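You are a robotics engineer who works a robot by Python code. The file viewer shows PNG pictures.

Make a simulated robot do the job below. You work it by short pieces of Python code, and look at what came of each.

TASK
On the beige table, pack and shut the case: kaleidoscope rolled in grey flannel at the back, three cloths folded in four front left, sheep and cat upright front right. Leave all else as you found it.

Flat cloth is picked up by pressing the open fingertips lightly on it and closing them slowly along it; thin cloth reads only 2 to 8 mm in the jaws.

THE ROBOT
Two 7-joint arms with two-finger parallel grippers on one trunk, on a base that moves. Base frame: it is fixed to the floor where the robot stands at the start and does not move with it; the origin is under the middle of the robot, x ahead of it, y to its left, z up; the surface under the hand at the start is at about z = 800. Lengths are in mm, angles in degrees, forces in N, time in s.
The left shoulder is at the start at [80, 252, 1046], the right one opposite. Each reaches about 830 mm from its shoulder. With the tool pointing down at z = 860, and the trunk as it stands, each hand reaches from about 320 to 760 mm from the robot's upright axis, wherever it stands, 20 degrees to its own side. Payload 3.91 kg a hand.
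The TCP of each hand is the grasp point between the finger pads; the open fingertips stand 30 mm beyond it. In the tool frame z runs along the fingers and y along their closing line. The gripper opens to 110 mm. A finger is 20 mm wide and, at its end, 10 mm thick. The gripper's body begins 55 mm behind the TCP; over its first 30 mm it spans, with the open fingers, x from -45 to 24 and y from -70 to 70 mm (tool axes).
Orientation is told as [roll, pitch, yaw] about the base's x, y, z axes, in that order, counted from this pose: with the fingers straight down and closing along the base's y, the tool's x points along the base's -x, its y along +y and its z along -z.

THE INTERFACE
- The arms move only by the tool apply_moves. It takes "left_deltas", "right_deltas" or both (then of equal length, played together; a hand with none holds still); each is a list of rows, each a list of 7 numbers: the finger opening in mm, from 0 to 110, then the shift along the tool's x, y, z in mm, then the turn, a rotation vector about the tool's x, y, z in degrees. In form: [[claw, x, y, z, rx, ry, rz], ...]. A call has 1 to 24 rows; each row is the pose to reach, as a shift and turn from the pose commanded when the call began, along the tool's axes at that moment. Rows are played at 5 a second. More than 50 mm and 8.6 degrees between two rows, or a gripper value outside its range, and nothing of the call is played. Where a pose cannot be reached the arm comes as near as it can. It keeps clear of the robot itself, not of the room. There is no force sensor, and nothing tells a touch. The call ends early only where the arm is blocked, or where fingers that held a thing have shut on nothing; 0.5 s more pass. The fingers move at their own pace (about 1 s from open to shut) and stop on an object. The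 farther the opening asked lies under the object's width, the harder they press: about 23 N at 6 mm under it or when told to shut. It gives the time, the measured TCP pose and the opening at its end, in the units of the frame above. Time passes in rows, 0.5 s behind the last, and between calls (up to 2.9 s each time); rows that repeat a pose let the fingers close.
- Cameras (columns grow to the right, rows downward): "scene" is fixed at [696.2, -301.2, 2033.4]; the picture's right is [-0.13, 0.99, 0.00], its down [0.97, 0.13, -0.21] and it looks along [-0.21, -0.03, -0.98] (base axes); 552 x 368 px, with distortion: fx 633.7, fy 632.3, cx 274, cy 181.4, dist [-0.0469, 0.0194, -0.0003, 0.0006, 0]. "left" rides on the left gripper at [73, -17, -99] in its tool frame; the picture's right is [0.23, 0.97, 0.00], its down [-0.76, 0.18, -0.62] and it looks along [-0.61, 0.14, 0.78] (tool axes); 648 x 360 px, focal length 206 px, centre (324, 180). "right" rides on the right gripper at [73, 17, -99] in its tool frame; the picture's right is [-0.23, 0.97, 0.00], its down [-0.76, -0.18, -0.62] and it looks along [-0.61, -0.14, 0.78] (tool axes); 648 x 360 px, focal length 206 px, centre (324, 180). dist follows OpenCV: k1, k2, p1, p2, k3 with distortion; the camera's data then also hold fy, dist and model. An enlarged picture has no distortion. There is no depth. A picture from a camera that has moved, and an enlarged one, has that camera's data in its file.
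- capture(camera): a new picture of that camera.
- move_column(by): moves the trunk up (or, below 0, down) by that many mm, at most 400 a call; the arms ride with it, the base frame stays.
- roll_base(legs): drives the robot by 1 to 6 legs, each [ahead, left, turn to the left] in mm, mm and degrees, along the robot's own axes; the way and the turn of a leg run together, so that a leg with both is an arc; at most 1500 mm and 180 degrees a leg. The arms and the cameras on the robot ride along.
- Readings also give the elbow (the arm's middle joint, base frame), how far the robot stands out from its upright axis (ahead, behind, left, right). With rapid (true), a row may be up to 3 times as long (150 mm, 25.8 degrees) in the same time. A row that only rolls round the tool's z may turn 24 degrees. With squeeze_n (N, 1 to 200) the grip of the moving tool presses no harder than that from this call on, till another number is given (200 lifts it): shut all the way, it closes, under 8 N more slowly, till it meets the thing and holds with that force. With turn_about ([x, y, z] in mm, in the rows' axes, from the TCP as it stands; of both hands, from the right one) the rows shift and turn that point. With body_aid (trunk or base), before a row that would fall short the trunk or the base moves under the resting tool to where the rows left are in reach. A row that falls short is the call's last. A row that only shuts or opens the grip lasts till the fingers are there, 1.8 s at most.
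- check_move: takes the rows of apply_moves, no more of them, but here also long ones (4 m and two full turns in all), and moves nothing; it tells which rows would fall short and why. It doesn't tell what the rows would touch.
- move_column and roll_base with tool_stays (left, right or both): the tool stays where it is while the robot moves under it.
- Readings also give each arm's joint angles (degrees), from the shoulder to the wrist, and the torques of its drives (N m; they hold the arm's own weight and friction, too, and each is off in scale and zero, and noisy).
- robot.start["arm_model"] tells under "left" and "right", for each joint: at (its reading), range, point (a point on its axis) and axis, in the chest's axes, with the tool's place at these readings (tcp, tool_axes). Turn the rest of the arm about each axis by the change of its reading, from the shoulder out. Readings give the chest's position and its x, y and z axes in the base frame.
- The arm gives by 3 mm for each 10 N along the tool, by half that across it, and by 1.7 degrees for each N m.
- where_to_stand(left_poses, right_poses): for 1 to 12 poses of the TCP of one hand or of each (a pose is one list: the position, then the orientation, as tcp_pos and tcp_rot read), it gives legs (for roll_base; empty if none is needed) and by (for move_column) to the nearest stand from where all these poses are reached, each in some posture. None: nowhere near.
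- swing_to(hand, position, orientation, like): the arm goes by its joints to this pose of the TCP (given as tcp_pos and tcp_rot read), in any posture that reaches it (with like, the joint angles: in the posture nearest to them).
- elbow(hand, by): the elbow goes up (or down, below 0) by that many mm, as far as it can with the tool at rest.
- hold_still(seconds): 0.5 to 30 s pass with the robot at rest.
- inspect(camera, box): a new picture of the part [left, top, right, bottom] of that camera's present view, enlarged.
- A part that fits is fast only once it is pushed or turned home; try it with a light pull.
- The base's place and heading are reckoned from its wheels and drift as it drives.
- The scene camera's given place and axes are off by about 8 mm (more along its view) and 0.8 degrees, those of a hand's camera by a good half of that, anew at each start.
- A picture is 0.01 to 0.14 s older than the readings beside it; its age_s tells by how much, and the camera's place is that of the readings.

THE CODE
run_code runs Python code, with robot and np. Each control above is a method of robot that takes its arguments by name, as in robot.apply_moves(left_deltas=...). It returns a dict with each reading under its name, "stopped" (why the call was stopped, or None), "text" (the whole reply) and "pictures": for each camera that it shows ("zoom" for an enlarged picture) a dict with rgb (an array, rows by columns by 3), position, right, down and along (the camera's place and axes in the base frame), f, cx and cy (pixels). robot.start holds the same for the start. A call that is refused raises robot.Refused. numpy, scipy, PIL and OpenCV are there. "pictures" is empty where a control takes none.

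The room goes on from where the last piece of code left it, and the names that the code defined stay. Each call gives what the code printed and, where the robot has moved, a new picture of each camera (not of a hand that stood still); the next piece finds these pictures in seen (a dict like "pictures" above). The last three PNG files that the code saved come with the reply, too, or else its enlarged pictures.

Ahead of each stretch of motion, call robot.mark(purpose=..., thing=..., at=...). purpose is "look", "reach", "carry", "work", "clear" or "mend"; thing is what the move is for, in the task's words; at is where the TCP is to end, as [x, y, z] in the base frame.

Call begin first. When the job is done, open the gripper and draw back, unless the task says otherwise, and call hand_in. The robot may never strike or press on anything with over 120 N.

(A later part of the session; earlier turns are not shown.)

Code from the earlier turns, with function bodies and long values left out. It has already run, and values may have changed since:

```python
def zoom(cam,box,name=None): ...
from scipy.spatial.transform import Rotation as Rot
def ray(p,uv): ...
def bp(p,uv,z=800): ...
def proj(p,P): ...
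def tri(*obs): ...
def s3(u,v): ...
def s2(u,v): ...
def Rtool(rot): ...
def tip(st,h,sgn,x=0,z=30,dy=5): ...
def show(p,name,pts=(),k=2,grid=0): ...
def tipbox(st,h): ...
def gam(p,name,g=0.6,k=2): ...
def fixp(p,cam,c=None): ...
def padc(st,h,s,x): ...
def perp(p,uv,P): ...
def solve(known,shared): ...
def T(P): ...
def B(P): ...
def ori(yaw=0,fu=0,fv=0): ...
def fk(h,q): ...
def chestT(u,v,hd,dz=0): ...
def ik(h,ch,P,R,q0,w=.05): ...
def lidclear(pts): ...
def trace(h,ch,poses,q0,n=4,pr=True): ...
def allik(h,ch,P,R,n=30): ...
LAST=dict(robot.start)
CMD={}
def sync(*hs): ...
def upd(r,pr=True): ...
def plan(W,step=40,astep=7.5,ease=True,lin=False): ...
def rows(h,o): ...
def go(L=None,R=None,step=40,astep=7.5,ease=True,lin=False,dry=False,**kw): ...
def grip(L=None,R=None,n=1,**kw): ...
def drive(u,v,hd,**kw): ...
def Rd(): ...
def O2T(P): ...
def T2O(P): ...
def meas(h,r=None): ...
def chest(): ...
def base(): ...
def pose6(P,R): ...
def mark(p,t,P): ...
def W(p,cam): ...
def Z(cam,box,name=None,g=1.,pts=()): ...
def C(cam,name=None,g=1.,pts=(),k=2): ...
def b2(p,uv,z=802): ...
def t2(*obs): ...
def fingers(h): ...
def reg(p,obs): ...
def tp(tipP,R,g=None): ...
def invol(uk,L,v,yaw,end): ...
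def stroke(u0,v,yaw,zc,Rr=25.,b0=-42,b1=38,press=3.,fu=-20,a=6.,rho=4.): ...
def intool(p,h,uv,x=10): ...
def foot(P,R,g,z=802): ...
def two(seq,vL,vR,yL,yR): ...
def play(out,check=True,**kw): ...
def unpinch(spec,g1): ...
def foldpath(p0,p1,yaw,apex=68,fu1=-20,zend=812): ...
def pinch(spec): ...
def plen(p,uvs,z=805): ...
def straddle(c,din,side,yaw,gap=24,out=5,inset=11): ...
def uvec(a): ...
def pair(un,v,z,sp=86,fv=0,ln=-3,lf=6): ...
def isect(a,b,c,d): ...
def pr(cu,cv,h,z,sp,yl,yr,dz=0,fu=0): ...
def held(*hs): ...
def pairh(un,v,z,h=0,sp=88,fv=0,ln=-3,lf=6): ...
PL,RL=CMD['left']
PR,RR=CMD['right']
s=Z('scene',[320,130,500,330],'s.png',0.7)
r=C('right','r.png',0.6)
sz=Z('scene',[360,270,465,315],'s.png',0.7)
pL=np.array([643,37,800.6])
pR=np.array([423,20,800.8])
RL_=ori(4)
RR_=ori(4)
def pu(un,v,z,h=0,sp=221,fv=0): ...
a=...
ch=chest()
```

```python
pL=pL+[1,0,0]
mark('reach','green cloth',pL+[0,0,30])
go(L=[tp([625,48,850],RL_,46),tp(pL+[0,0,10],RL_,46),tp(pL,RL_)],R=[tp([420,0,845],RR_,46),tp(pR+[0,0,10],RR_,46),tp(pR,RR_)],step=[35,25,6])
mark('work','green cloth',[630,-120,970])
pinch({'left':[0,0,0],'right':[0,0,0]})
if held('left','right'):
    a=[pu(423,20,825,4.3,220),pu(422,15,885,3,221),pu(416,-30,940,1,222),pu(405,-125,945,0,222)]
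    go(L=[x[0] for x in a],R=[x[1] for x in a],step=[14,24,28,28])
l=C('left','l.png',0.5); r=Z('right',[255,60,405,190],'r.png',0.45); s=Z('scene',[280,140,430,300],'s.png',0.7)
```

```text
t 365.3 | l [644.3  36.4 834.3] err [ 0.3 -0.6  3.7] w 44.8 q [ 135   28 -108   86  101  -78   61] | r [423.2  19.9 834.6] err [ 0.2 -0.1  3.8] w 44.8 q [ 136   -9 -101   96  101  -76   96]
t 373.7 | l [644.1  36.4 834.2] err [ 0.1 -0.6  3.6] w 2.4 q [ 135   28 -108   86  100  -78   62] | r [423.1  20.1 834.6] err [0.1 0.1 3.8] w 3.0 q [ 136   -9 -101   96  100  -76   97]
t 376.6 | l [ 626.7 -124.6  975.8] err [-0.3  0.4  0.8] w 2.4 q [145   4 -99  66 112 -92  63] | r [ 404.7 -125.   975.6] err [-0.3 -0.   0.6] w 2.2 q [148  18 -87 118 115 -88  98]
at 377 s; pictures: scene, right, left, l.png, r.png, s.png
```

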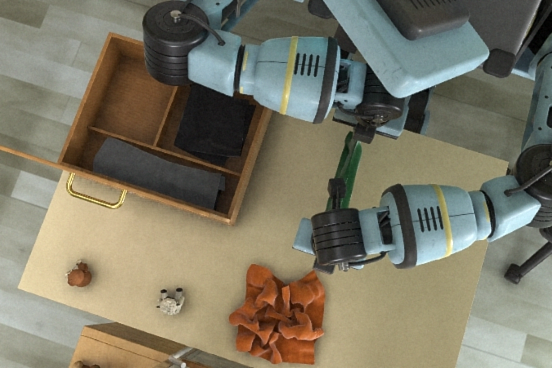

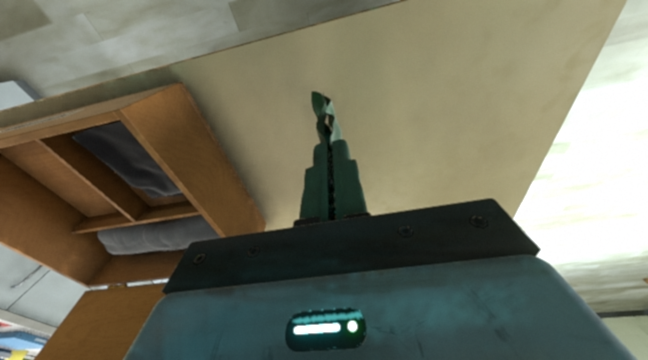

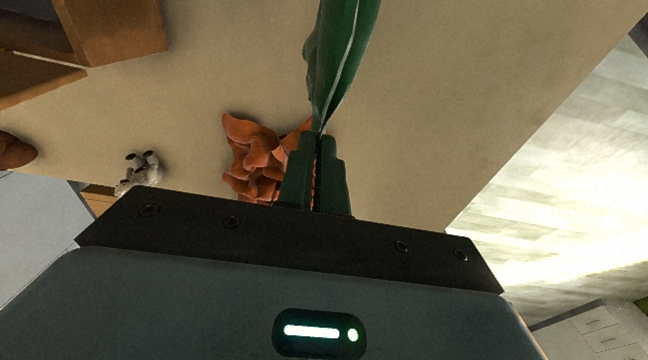

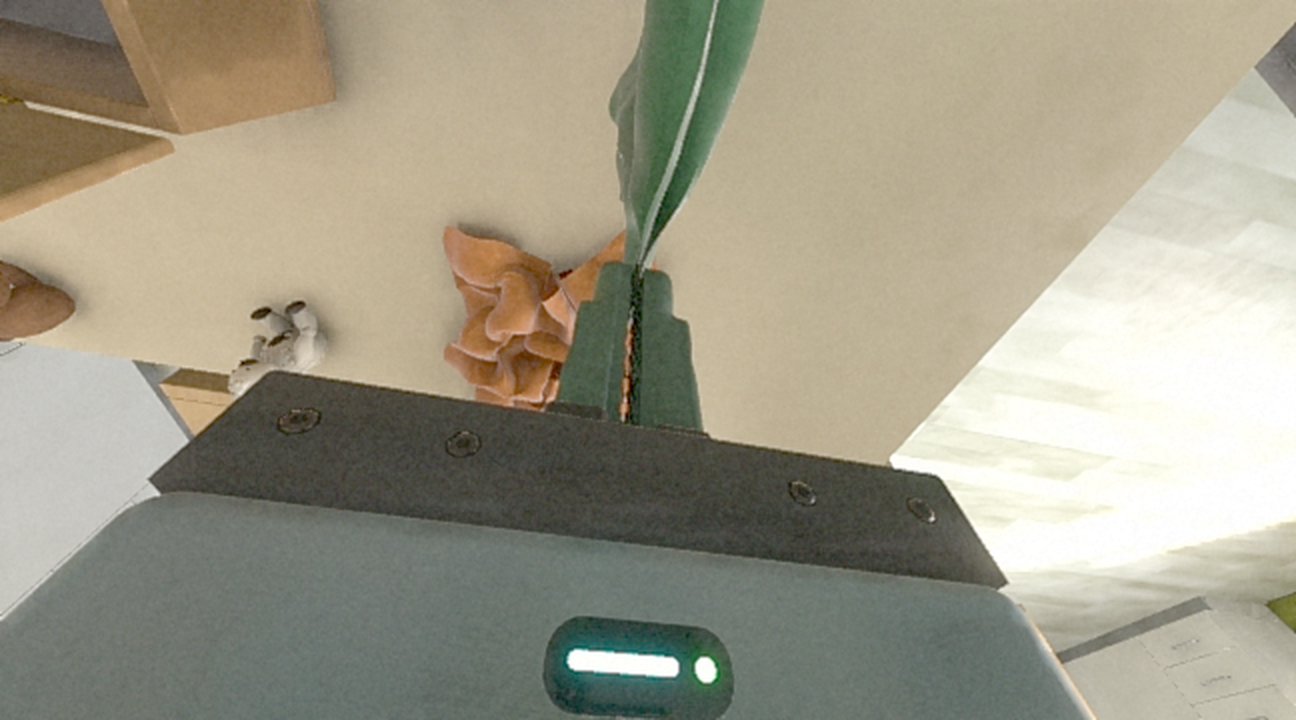

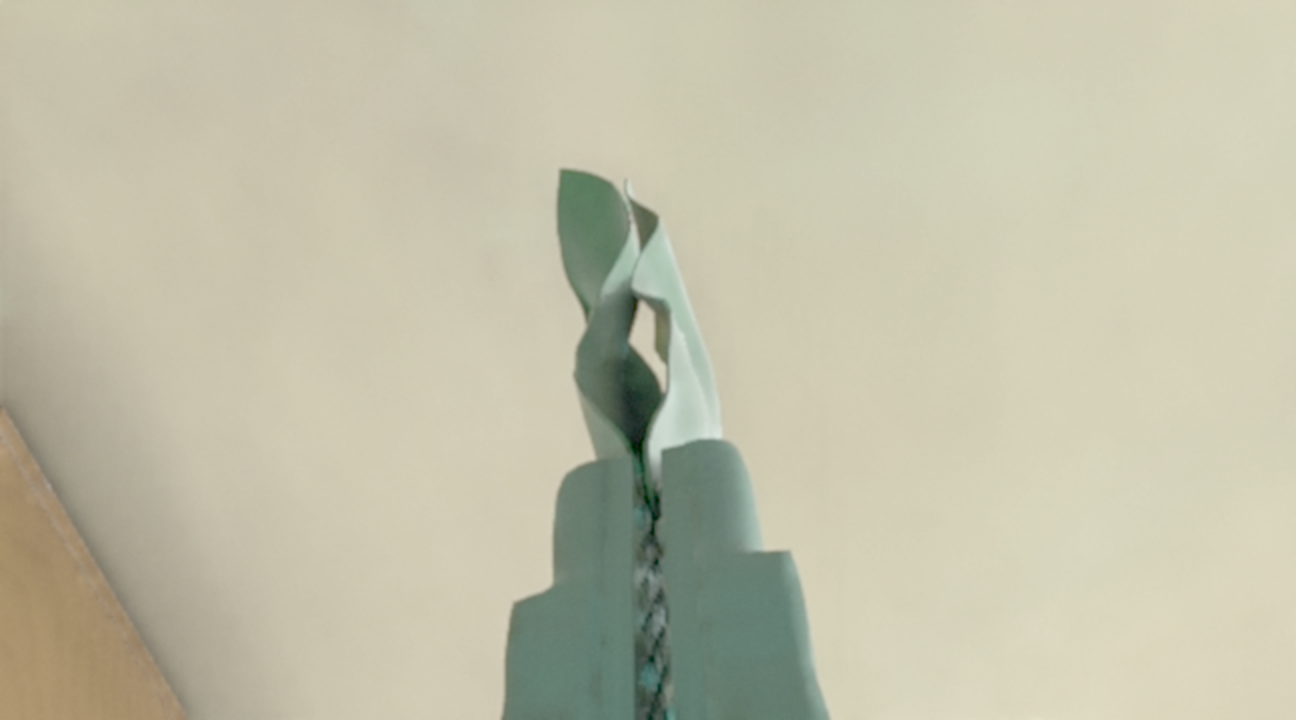

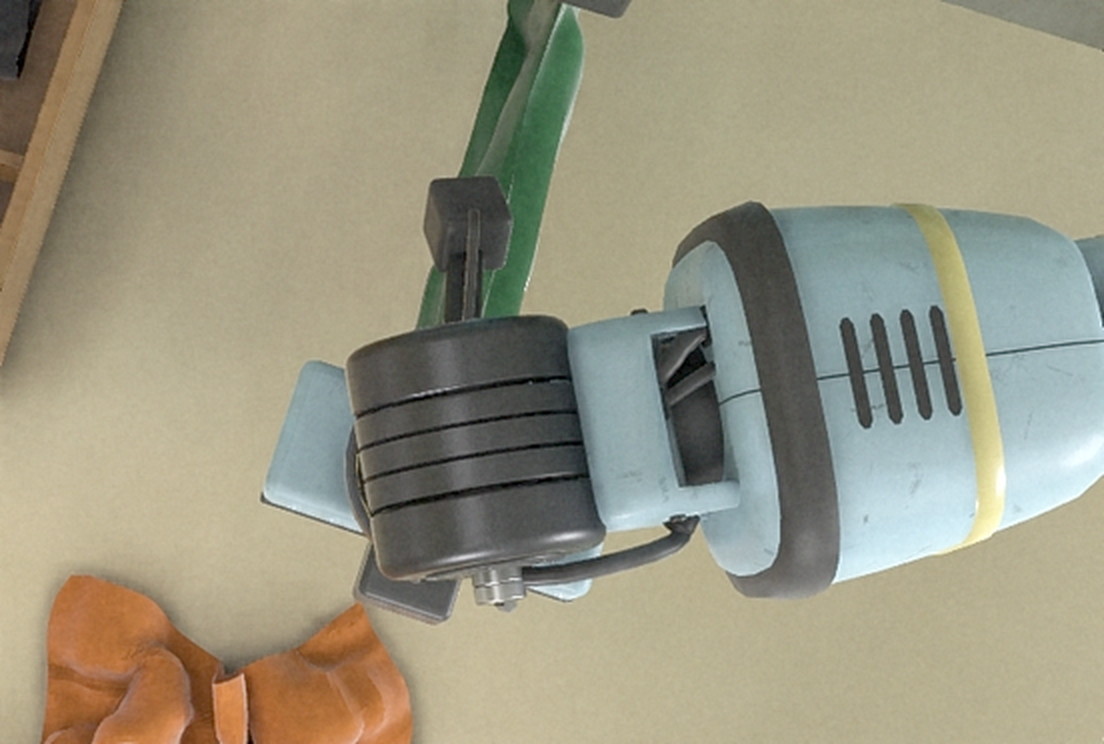

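```python
mark('work','green cloth',[627,0,842])
a=[pu(405,-128,922,0,222),pu(405,-118,901,0,222),pu(405,-82,880,0,222,3),pu(405,-42,846,0,222,8),pu(405,-8,813,0,222,13)]
go(L=[x[0] for x in a],R=[x[1] for x in a],step=[20,14,16,20,20])
mark('clear','green cloth',[570,30,915])
grip(L=28,R=28)
a=[pu(405,3,826,0,222,12),pu(408,5,862,0,220,6)]
go(L=[a[0][0],a[1][0],tp([585,45,890],ori(-45,0,4),52)],R=[a[0][1],a[1][1],tp([440,-110,890],ori(45,0,-2),52)],step=[14,25,35])
l=C('left','l.png',0.55); r=C('right','r.png',0.55); s=Z('scene',[290,130,450,300],'s.png',0.7)
```

```text
t 381.1 | l [626.7  -1.9 842.5] err [-0.3 -0.7  0.3] w 2.4 q [ 133   31 -103   91  104  -70   59] | r [405.2  -1.8 843.3] err [ 0.2 -0.5  1.1] w 2.2 q [129 -12 -94  95  98 -97 104]
t 381.7 | l [626.7  -1.8 842.5] err [-0.3 -0.6  0.3] w 28.4 q [ 133   31 -103   91  104  -70   59] | r [404.9  -1.4 842.1] err [-0.1 -0.2 -0.1] w 28.1 q [129 -12 -94  95  98 -97 104]
t 384.2 | l [585.3  47.3 920.1] err [0.3 0.2 0.2] w 52.4 q [141  38 -99 101 105 -85  19] | r [ 439.3 -111.3  919.9] err [-0.7 -0.2 -0.1] w 52.1 q [127  15 -78 115  98 -98  54]
at 384 s; pictures: scene, right, left, l.png, r.png, s.png
```

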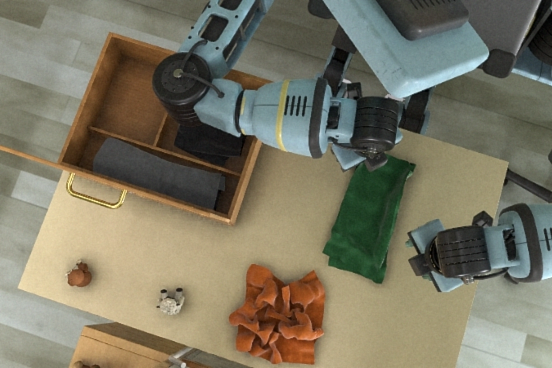

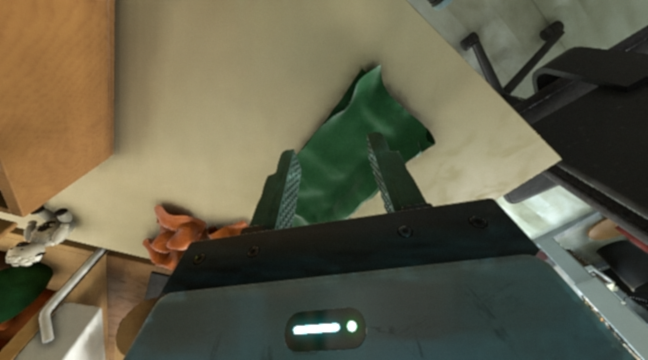

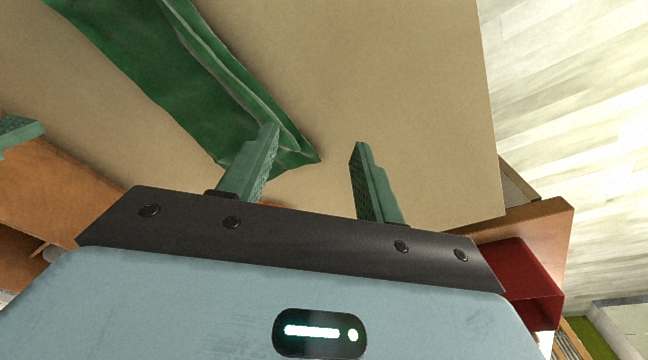

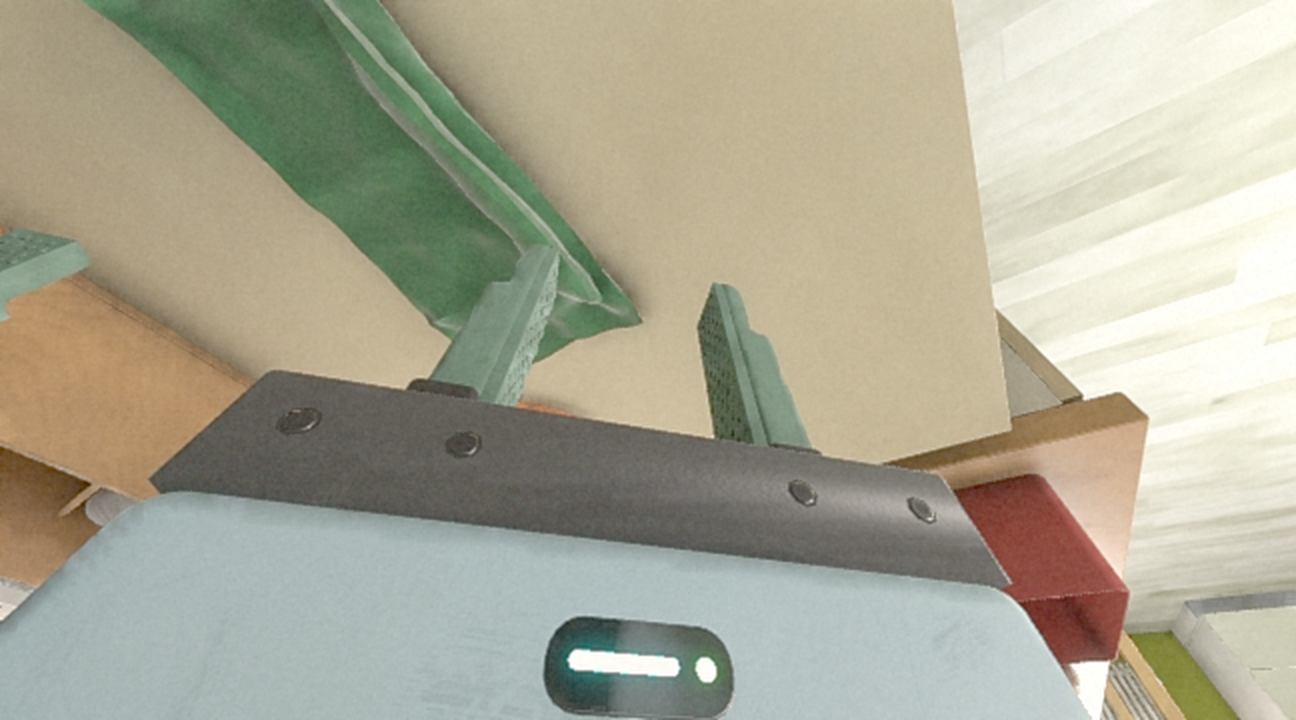

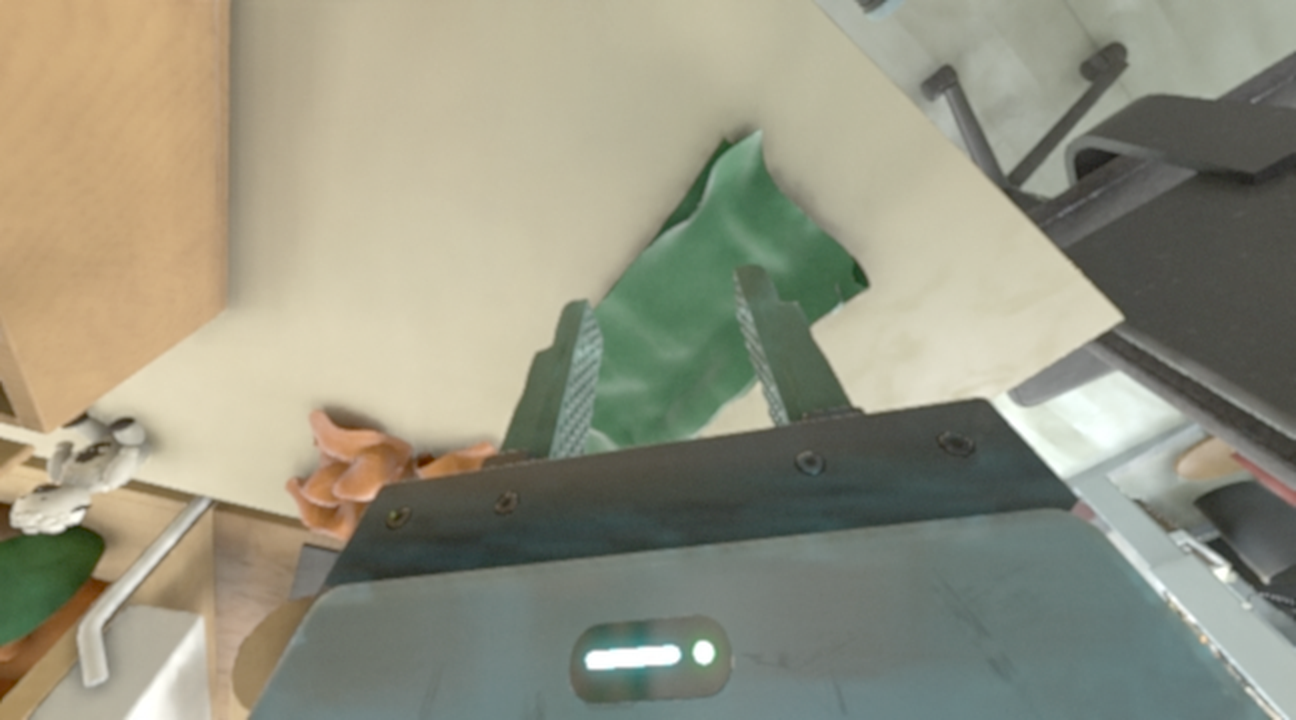

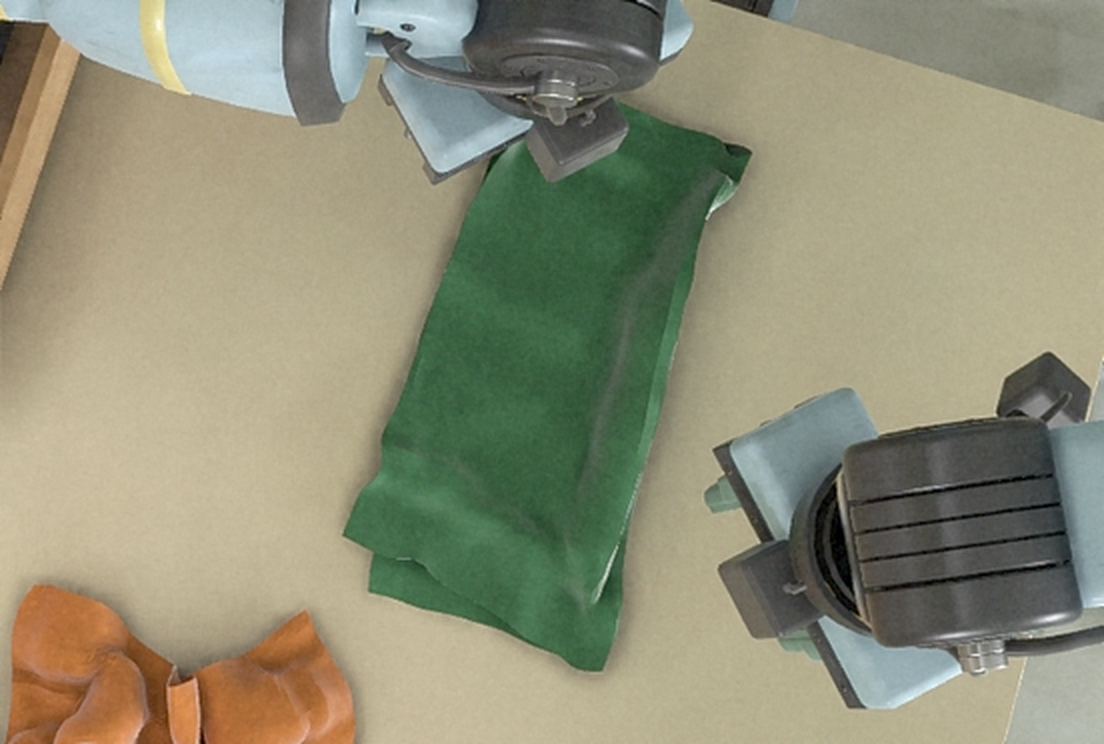

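```python
for n,uv in dict(topFar=(343,535),botFar=(369,592),crFar=(602,671),crNear=(751,152),free_m=(420,345),free2=(462,225),cr_m=(678,345),ap_m=(662,345)).items(): print('s',n,b2(s,uv,803).round(0))
for n,uv in dict(topNear=(762,130),botNear=(726,139),crNear=(870,287),f=(650,245),f2=(597,305)).items(): print('r',n,b2(r,uv,803).round(0))
print('apex',t2((s,(655,380)),(l,(400,75))))
rz=Z('right',[280,55,450,185],'r.png',0.5); lz=Z('left',[100,0,340,190],'l.png',0.55); sz=Z('scene',[330,190,410,250],'s.png',0.7)
```

```text
s topFar [ 619. -118.  803.]
s botFar [639. -99. 803.]
s crFar [641.   9. 803.]
s crNear [394.   8. 803.]
s free_m [ 527. -110.  803.]
s free2 [ 468. -108.  803.]
s cr_m [490.   1. 803.]
s ap_m [493.  -6. 803.]
r topNear [377. -90. 803.]
r botNear [ 389. -102.  803.]
r crNear [406.  23. 803.]
r f [ 453. -105.  803.]
r f2 [ 502. -111.  803.]
apex (array([499.8,  -6.9, 825.2]), [13.1, 13.1])
at 384 s; pictures: r.png, l.png, s.png
```

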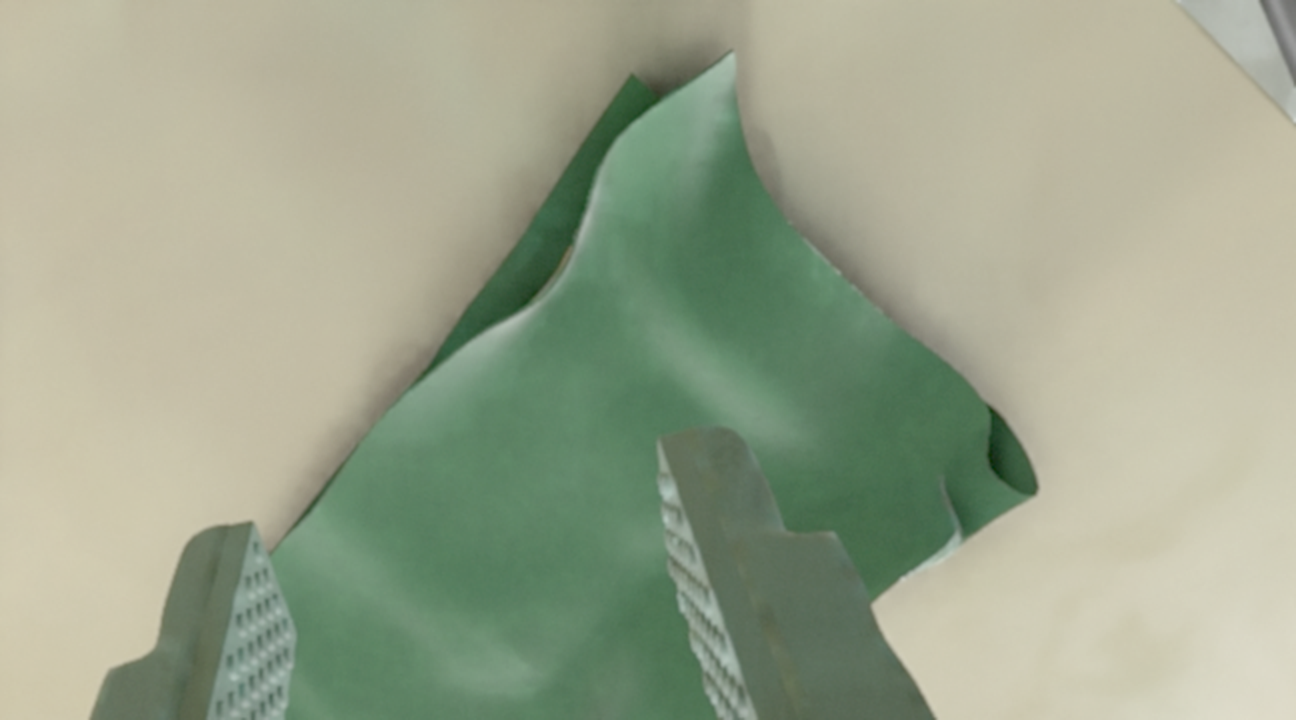

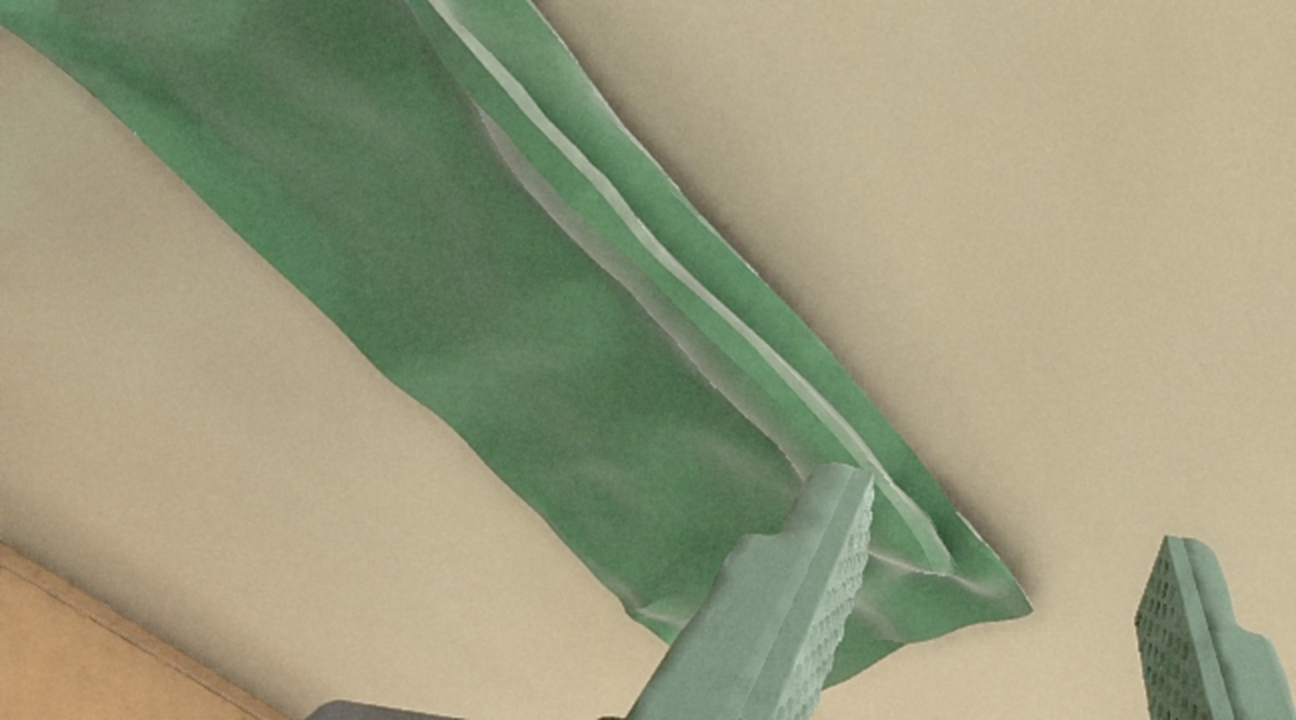

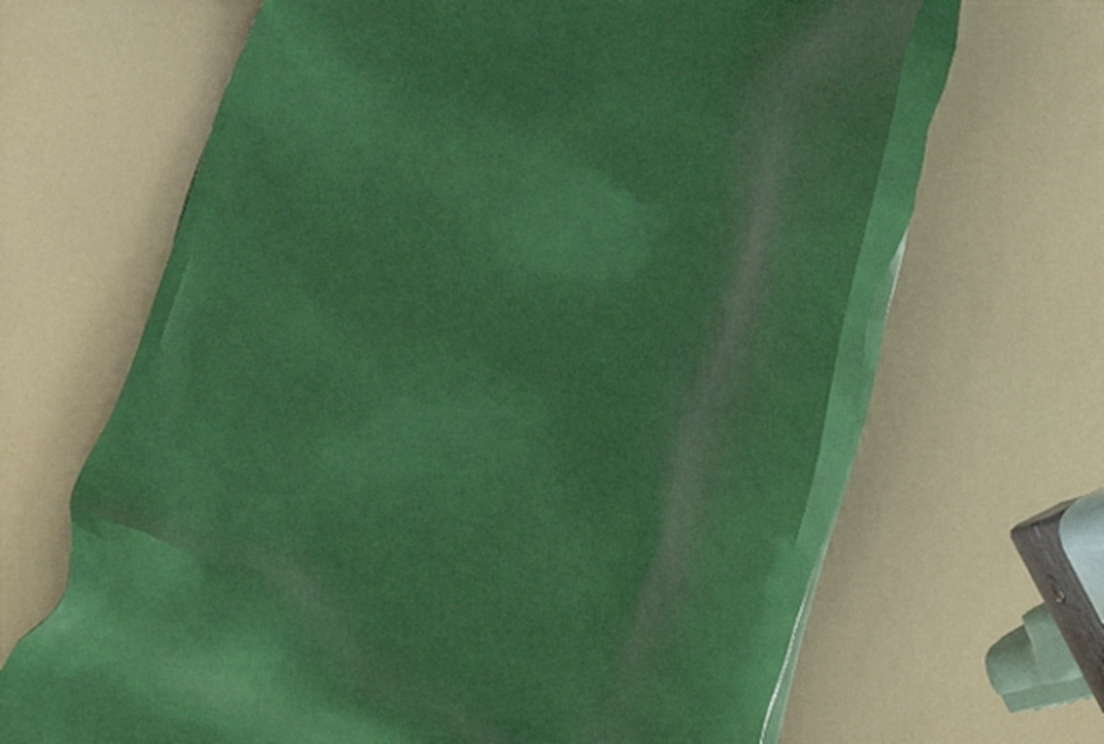

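```python
RL_=ori(-90,0,4); RR_=ori(90,0,-2); pL=np.array([515,1,801.6]); pR=np.array([512.5,-95,801.6])
mark('reach','green cloth',pL+[0,0,30])
go(L=[tp([535,5,865],ori(-72,0,6),58),tp([515,-14,828],ori(-90,0,8),58),tp([515,-3,813],ori(-90,0,5))],R=[tp([490,-115,865],ori(72,0,-3),58),tp([512,-106,830],ori(90,0,-3),58),tp([512.5,-97,816],RR_)],step=[30,22,10])
fp=foot(pL,RL_,58)+foot(pR,RR_,58)
l=C('left','l.png',0.55,fp); r=C('right','r.png',0.55,fp)
```

```text
t 386.5 | l [514.8   0.1 843.7] err [-0.2  0.5  0.8] w 58.3 q [ 132   36 -100  116   95  -78   -9] | r [512.4 -97.8 845.9] err [-0.1  0.3 -0.1] w 58.3 q [119  13 -84 101  86 -93  -5]
at 386 s; pictures: scene, right, left, l.png, r.png
```

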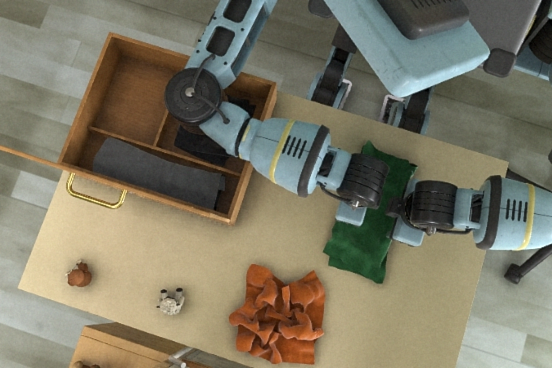

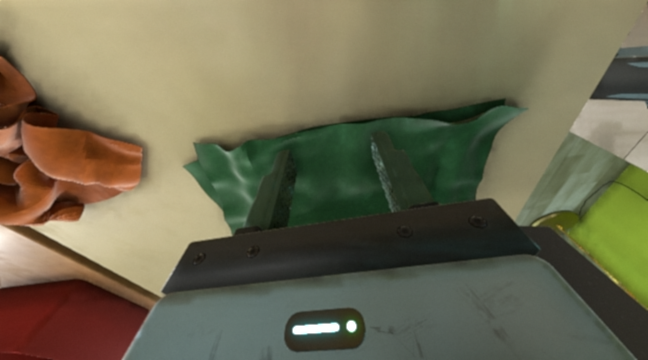

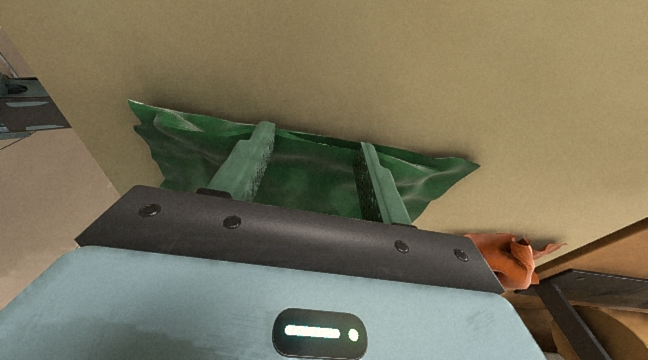

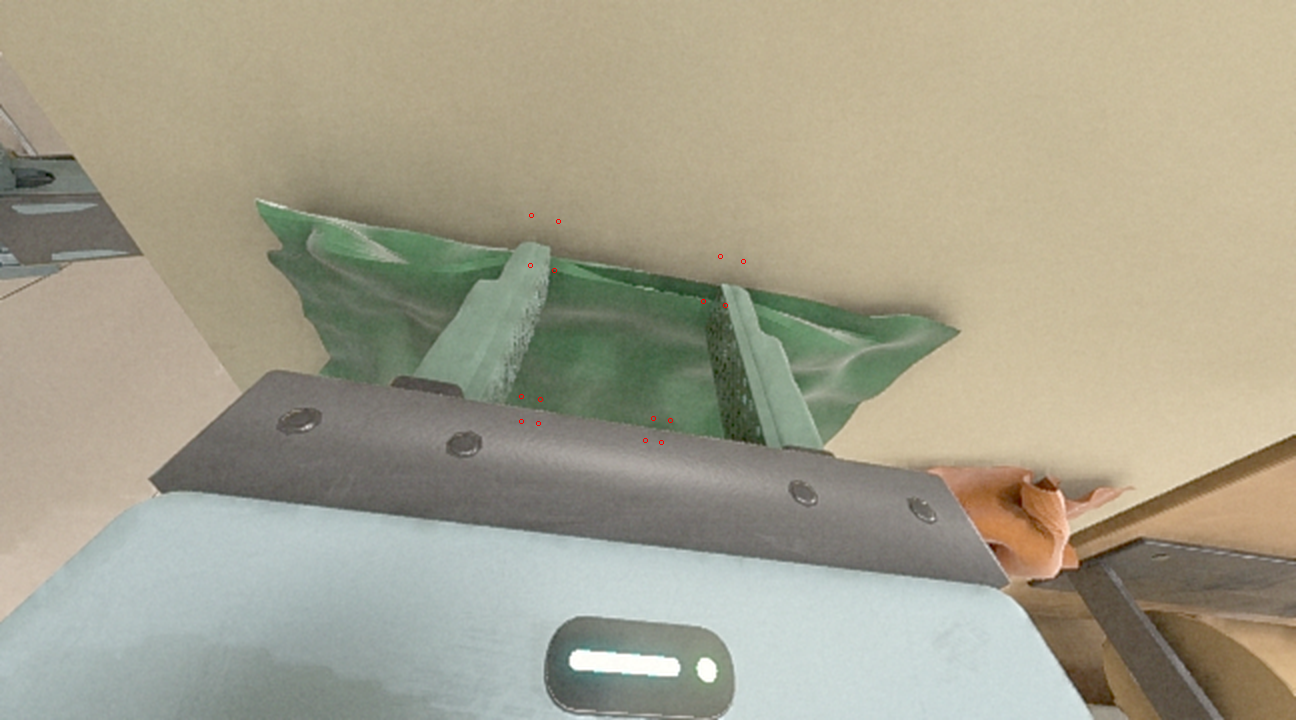

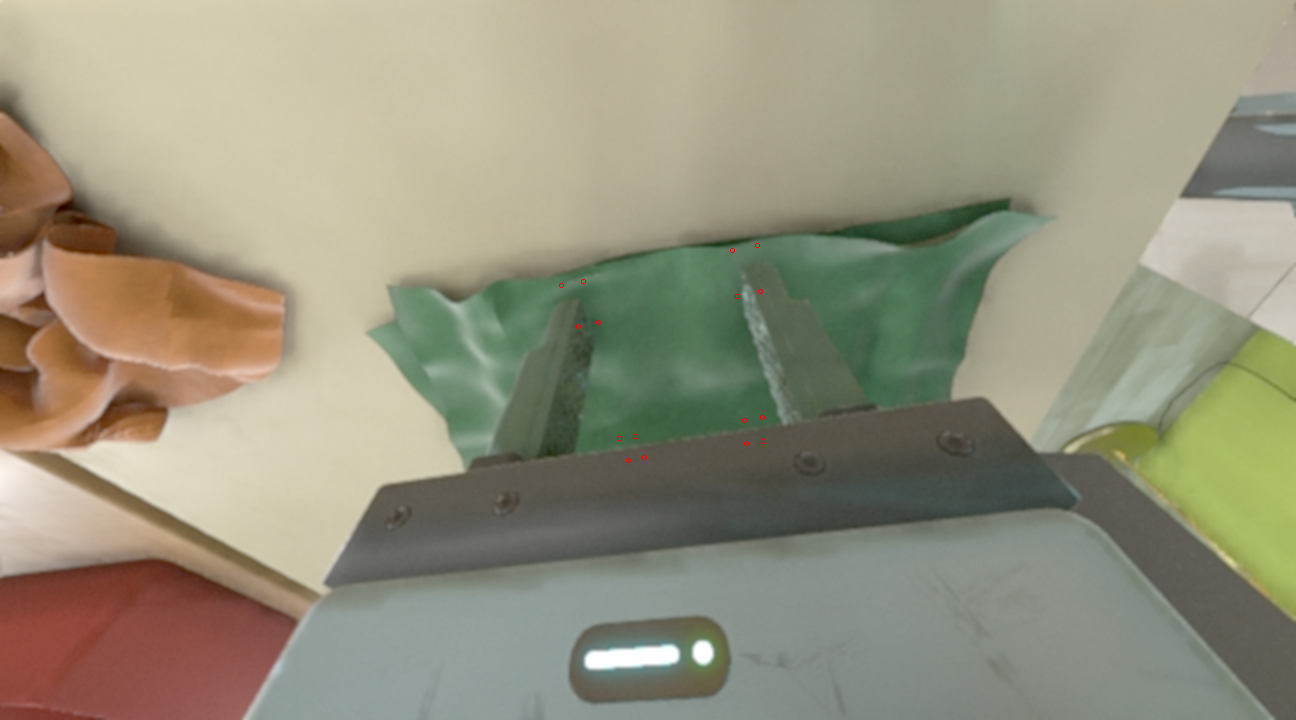

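```python
RL_=ori(-90,0,6); RR_=ori(90,0,-3); pL=np.array([515,-9,802.2]); pR=np.array([512.5,-95,801.6])
go(L=[tp(pL+[0,2,6],RL_),tp(pL,RL_)],R=[tp(pR+[0,0,6],RR_),tp(pR,RR_)],step=[8,6])
mark('work','green cloth',pL+[0,0,30])
pinch({'left':[0,0,0],'right':[0,0,0]})
l=Z('left',[250,80,390,180],'l.png',0.5); r=Z('right',[270,90,390,175],'r.png',0.45); r0=C('right','r0.png',0.5)
```

```text
t 387.7 | l [514.8  -6.1 833.2] err [-0.2 -0.2  1.2] w 58.3 q [ 132   35 -101  116   94  -76   -8] | r [512.3 -96.7 834.8] err [-0.2 -0.1  3.2] w 58.3 q [118  13 -85 101  85 -92  -5]
t 392.3 | l [514.4  -6.5 833.7] err [-0.6 -0.6  1.7] w 3.8 q [ 132   35 -101  116   94  -76   -8] | r [512.6 -96.  834.8] err [0.1 0.6 3.2] w 7.0 q [118  13 -84 101  85 -92  -5]
at 392 s; pictures: scene, right, left, l.png, r.png, r0.png
```

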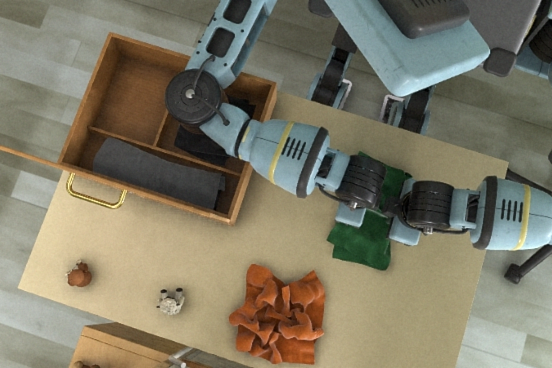

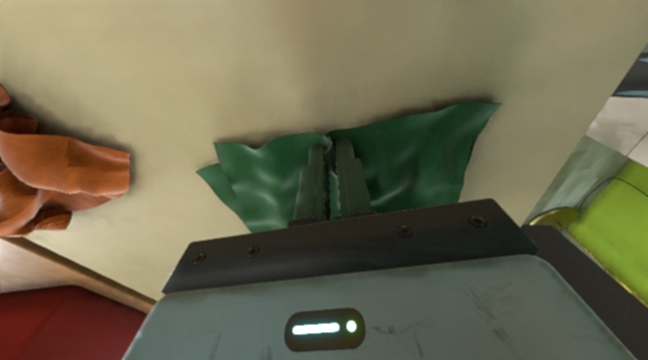

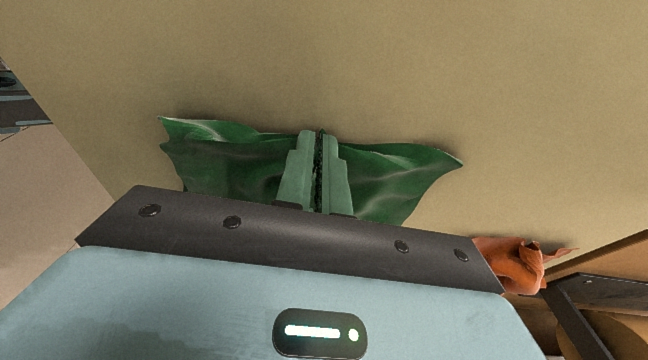

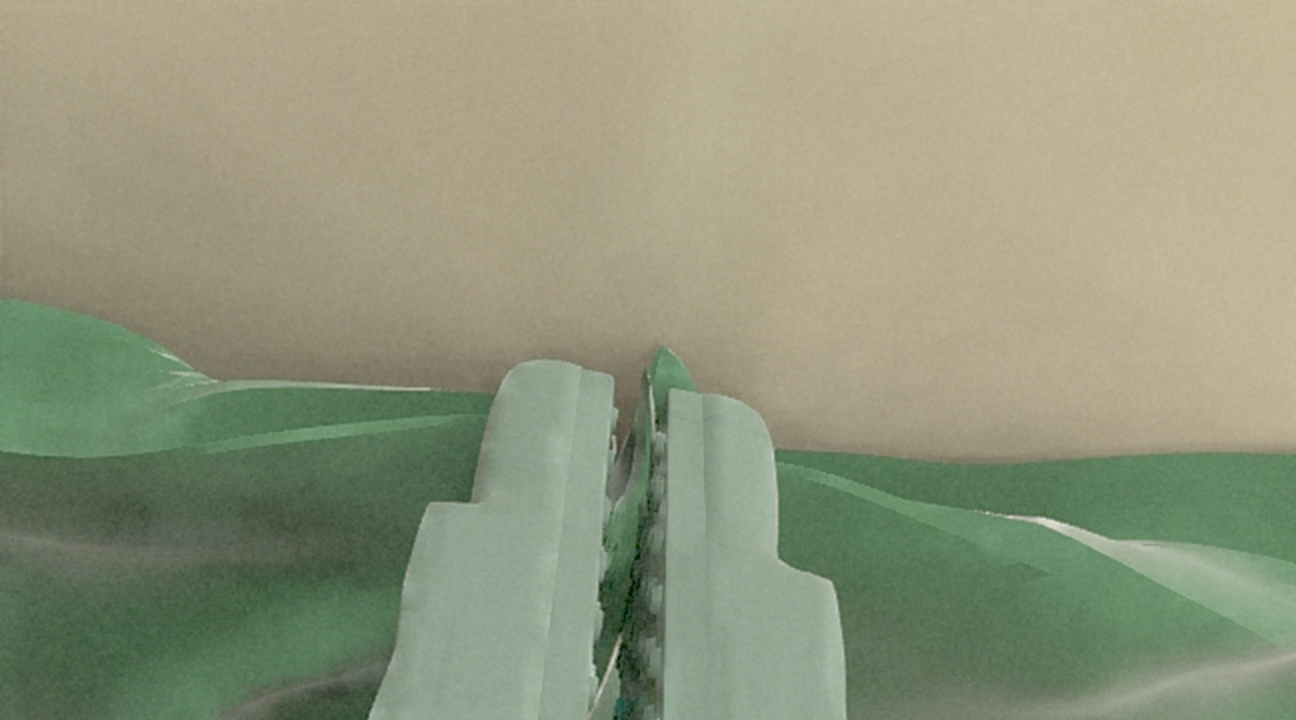

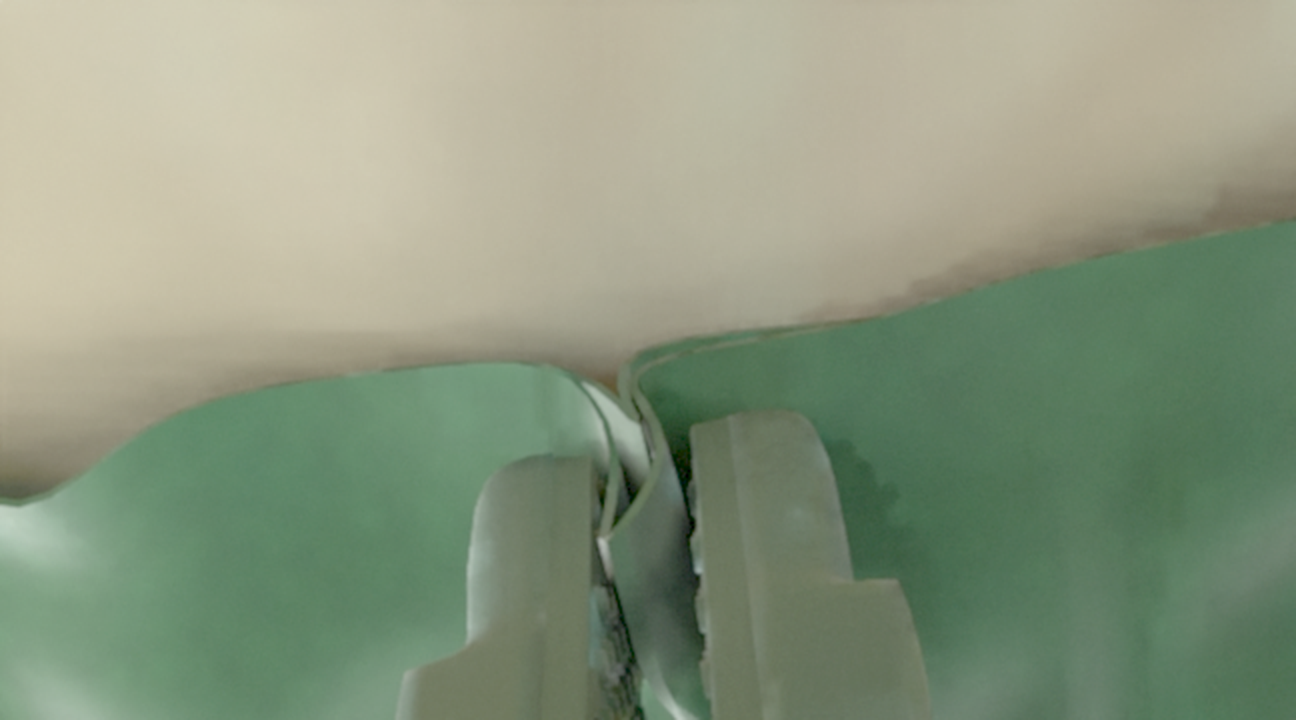

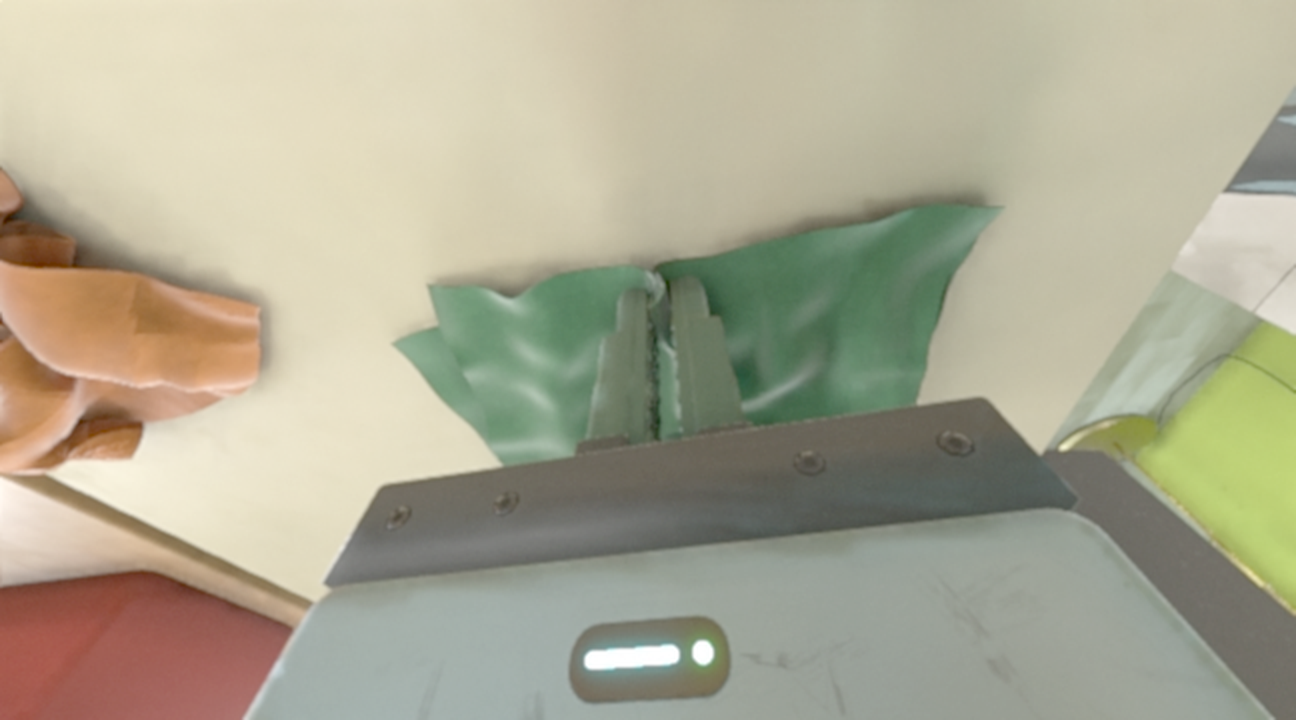

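```python
def pv(u,vr,z,h=0,sp=86,fu=0,lr=-3,ll=6,du=2):
    Rz=Rot.from_euler('z',h,degrees=True).as_matrix(); p=np.array([u,vr,z])
    return tp(p+Rz@[du,sp,0],Rz@ori(-90,fu,ll)),tp(p,Rz@ori(90,fu,lr))
mark('carry','green cloth',[490,-350,852])
a=[pv(512.5,-95,815),pv(512,-95,845)]
go(L=[x[0] for x in a],R=[x[1] for x in a],step=[8,14])
l=Z('left',[220,60,420,190],'l.png',0.5); r=Z('right',[260,80,400,180],'r.png',0.4); r0=C('right','r0.png',0.5)
```

```text
t 393.7 | l [513.8  -6.3 875.3] err [-0.2 -0.4  0.5] w 3.5 q [135  36 -97 116  99 -80  -9] | r [512.6 -96.8 876. ] err [ 0.6 -0.2  1. ] w 6.8 q [121  13 -81 101  89 -95  -5]
at 394 s; pictures: scene, right, left, l.png, r.png, r0.png
```

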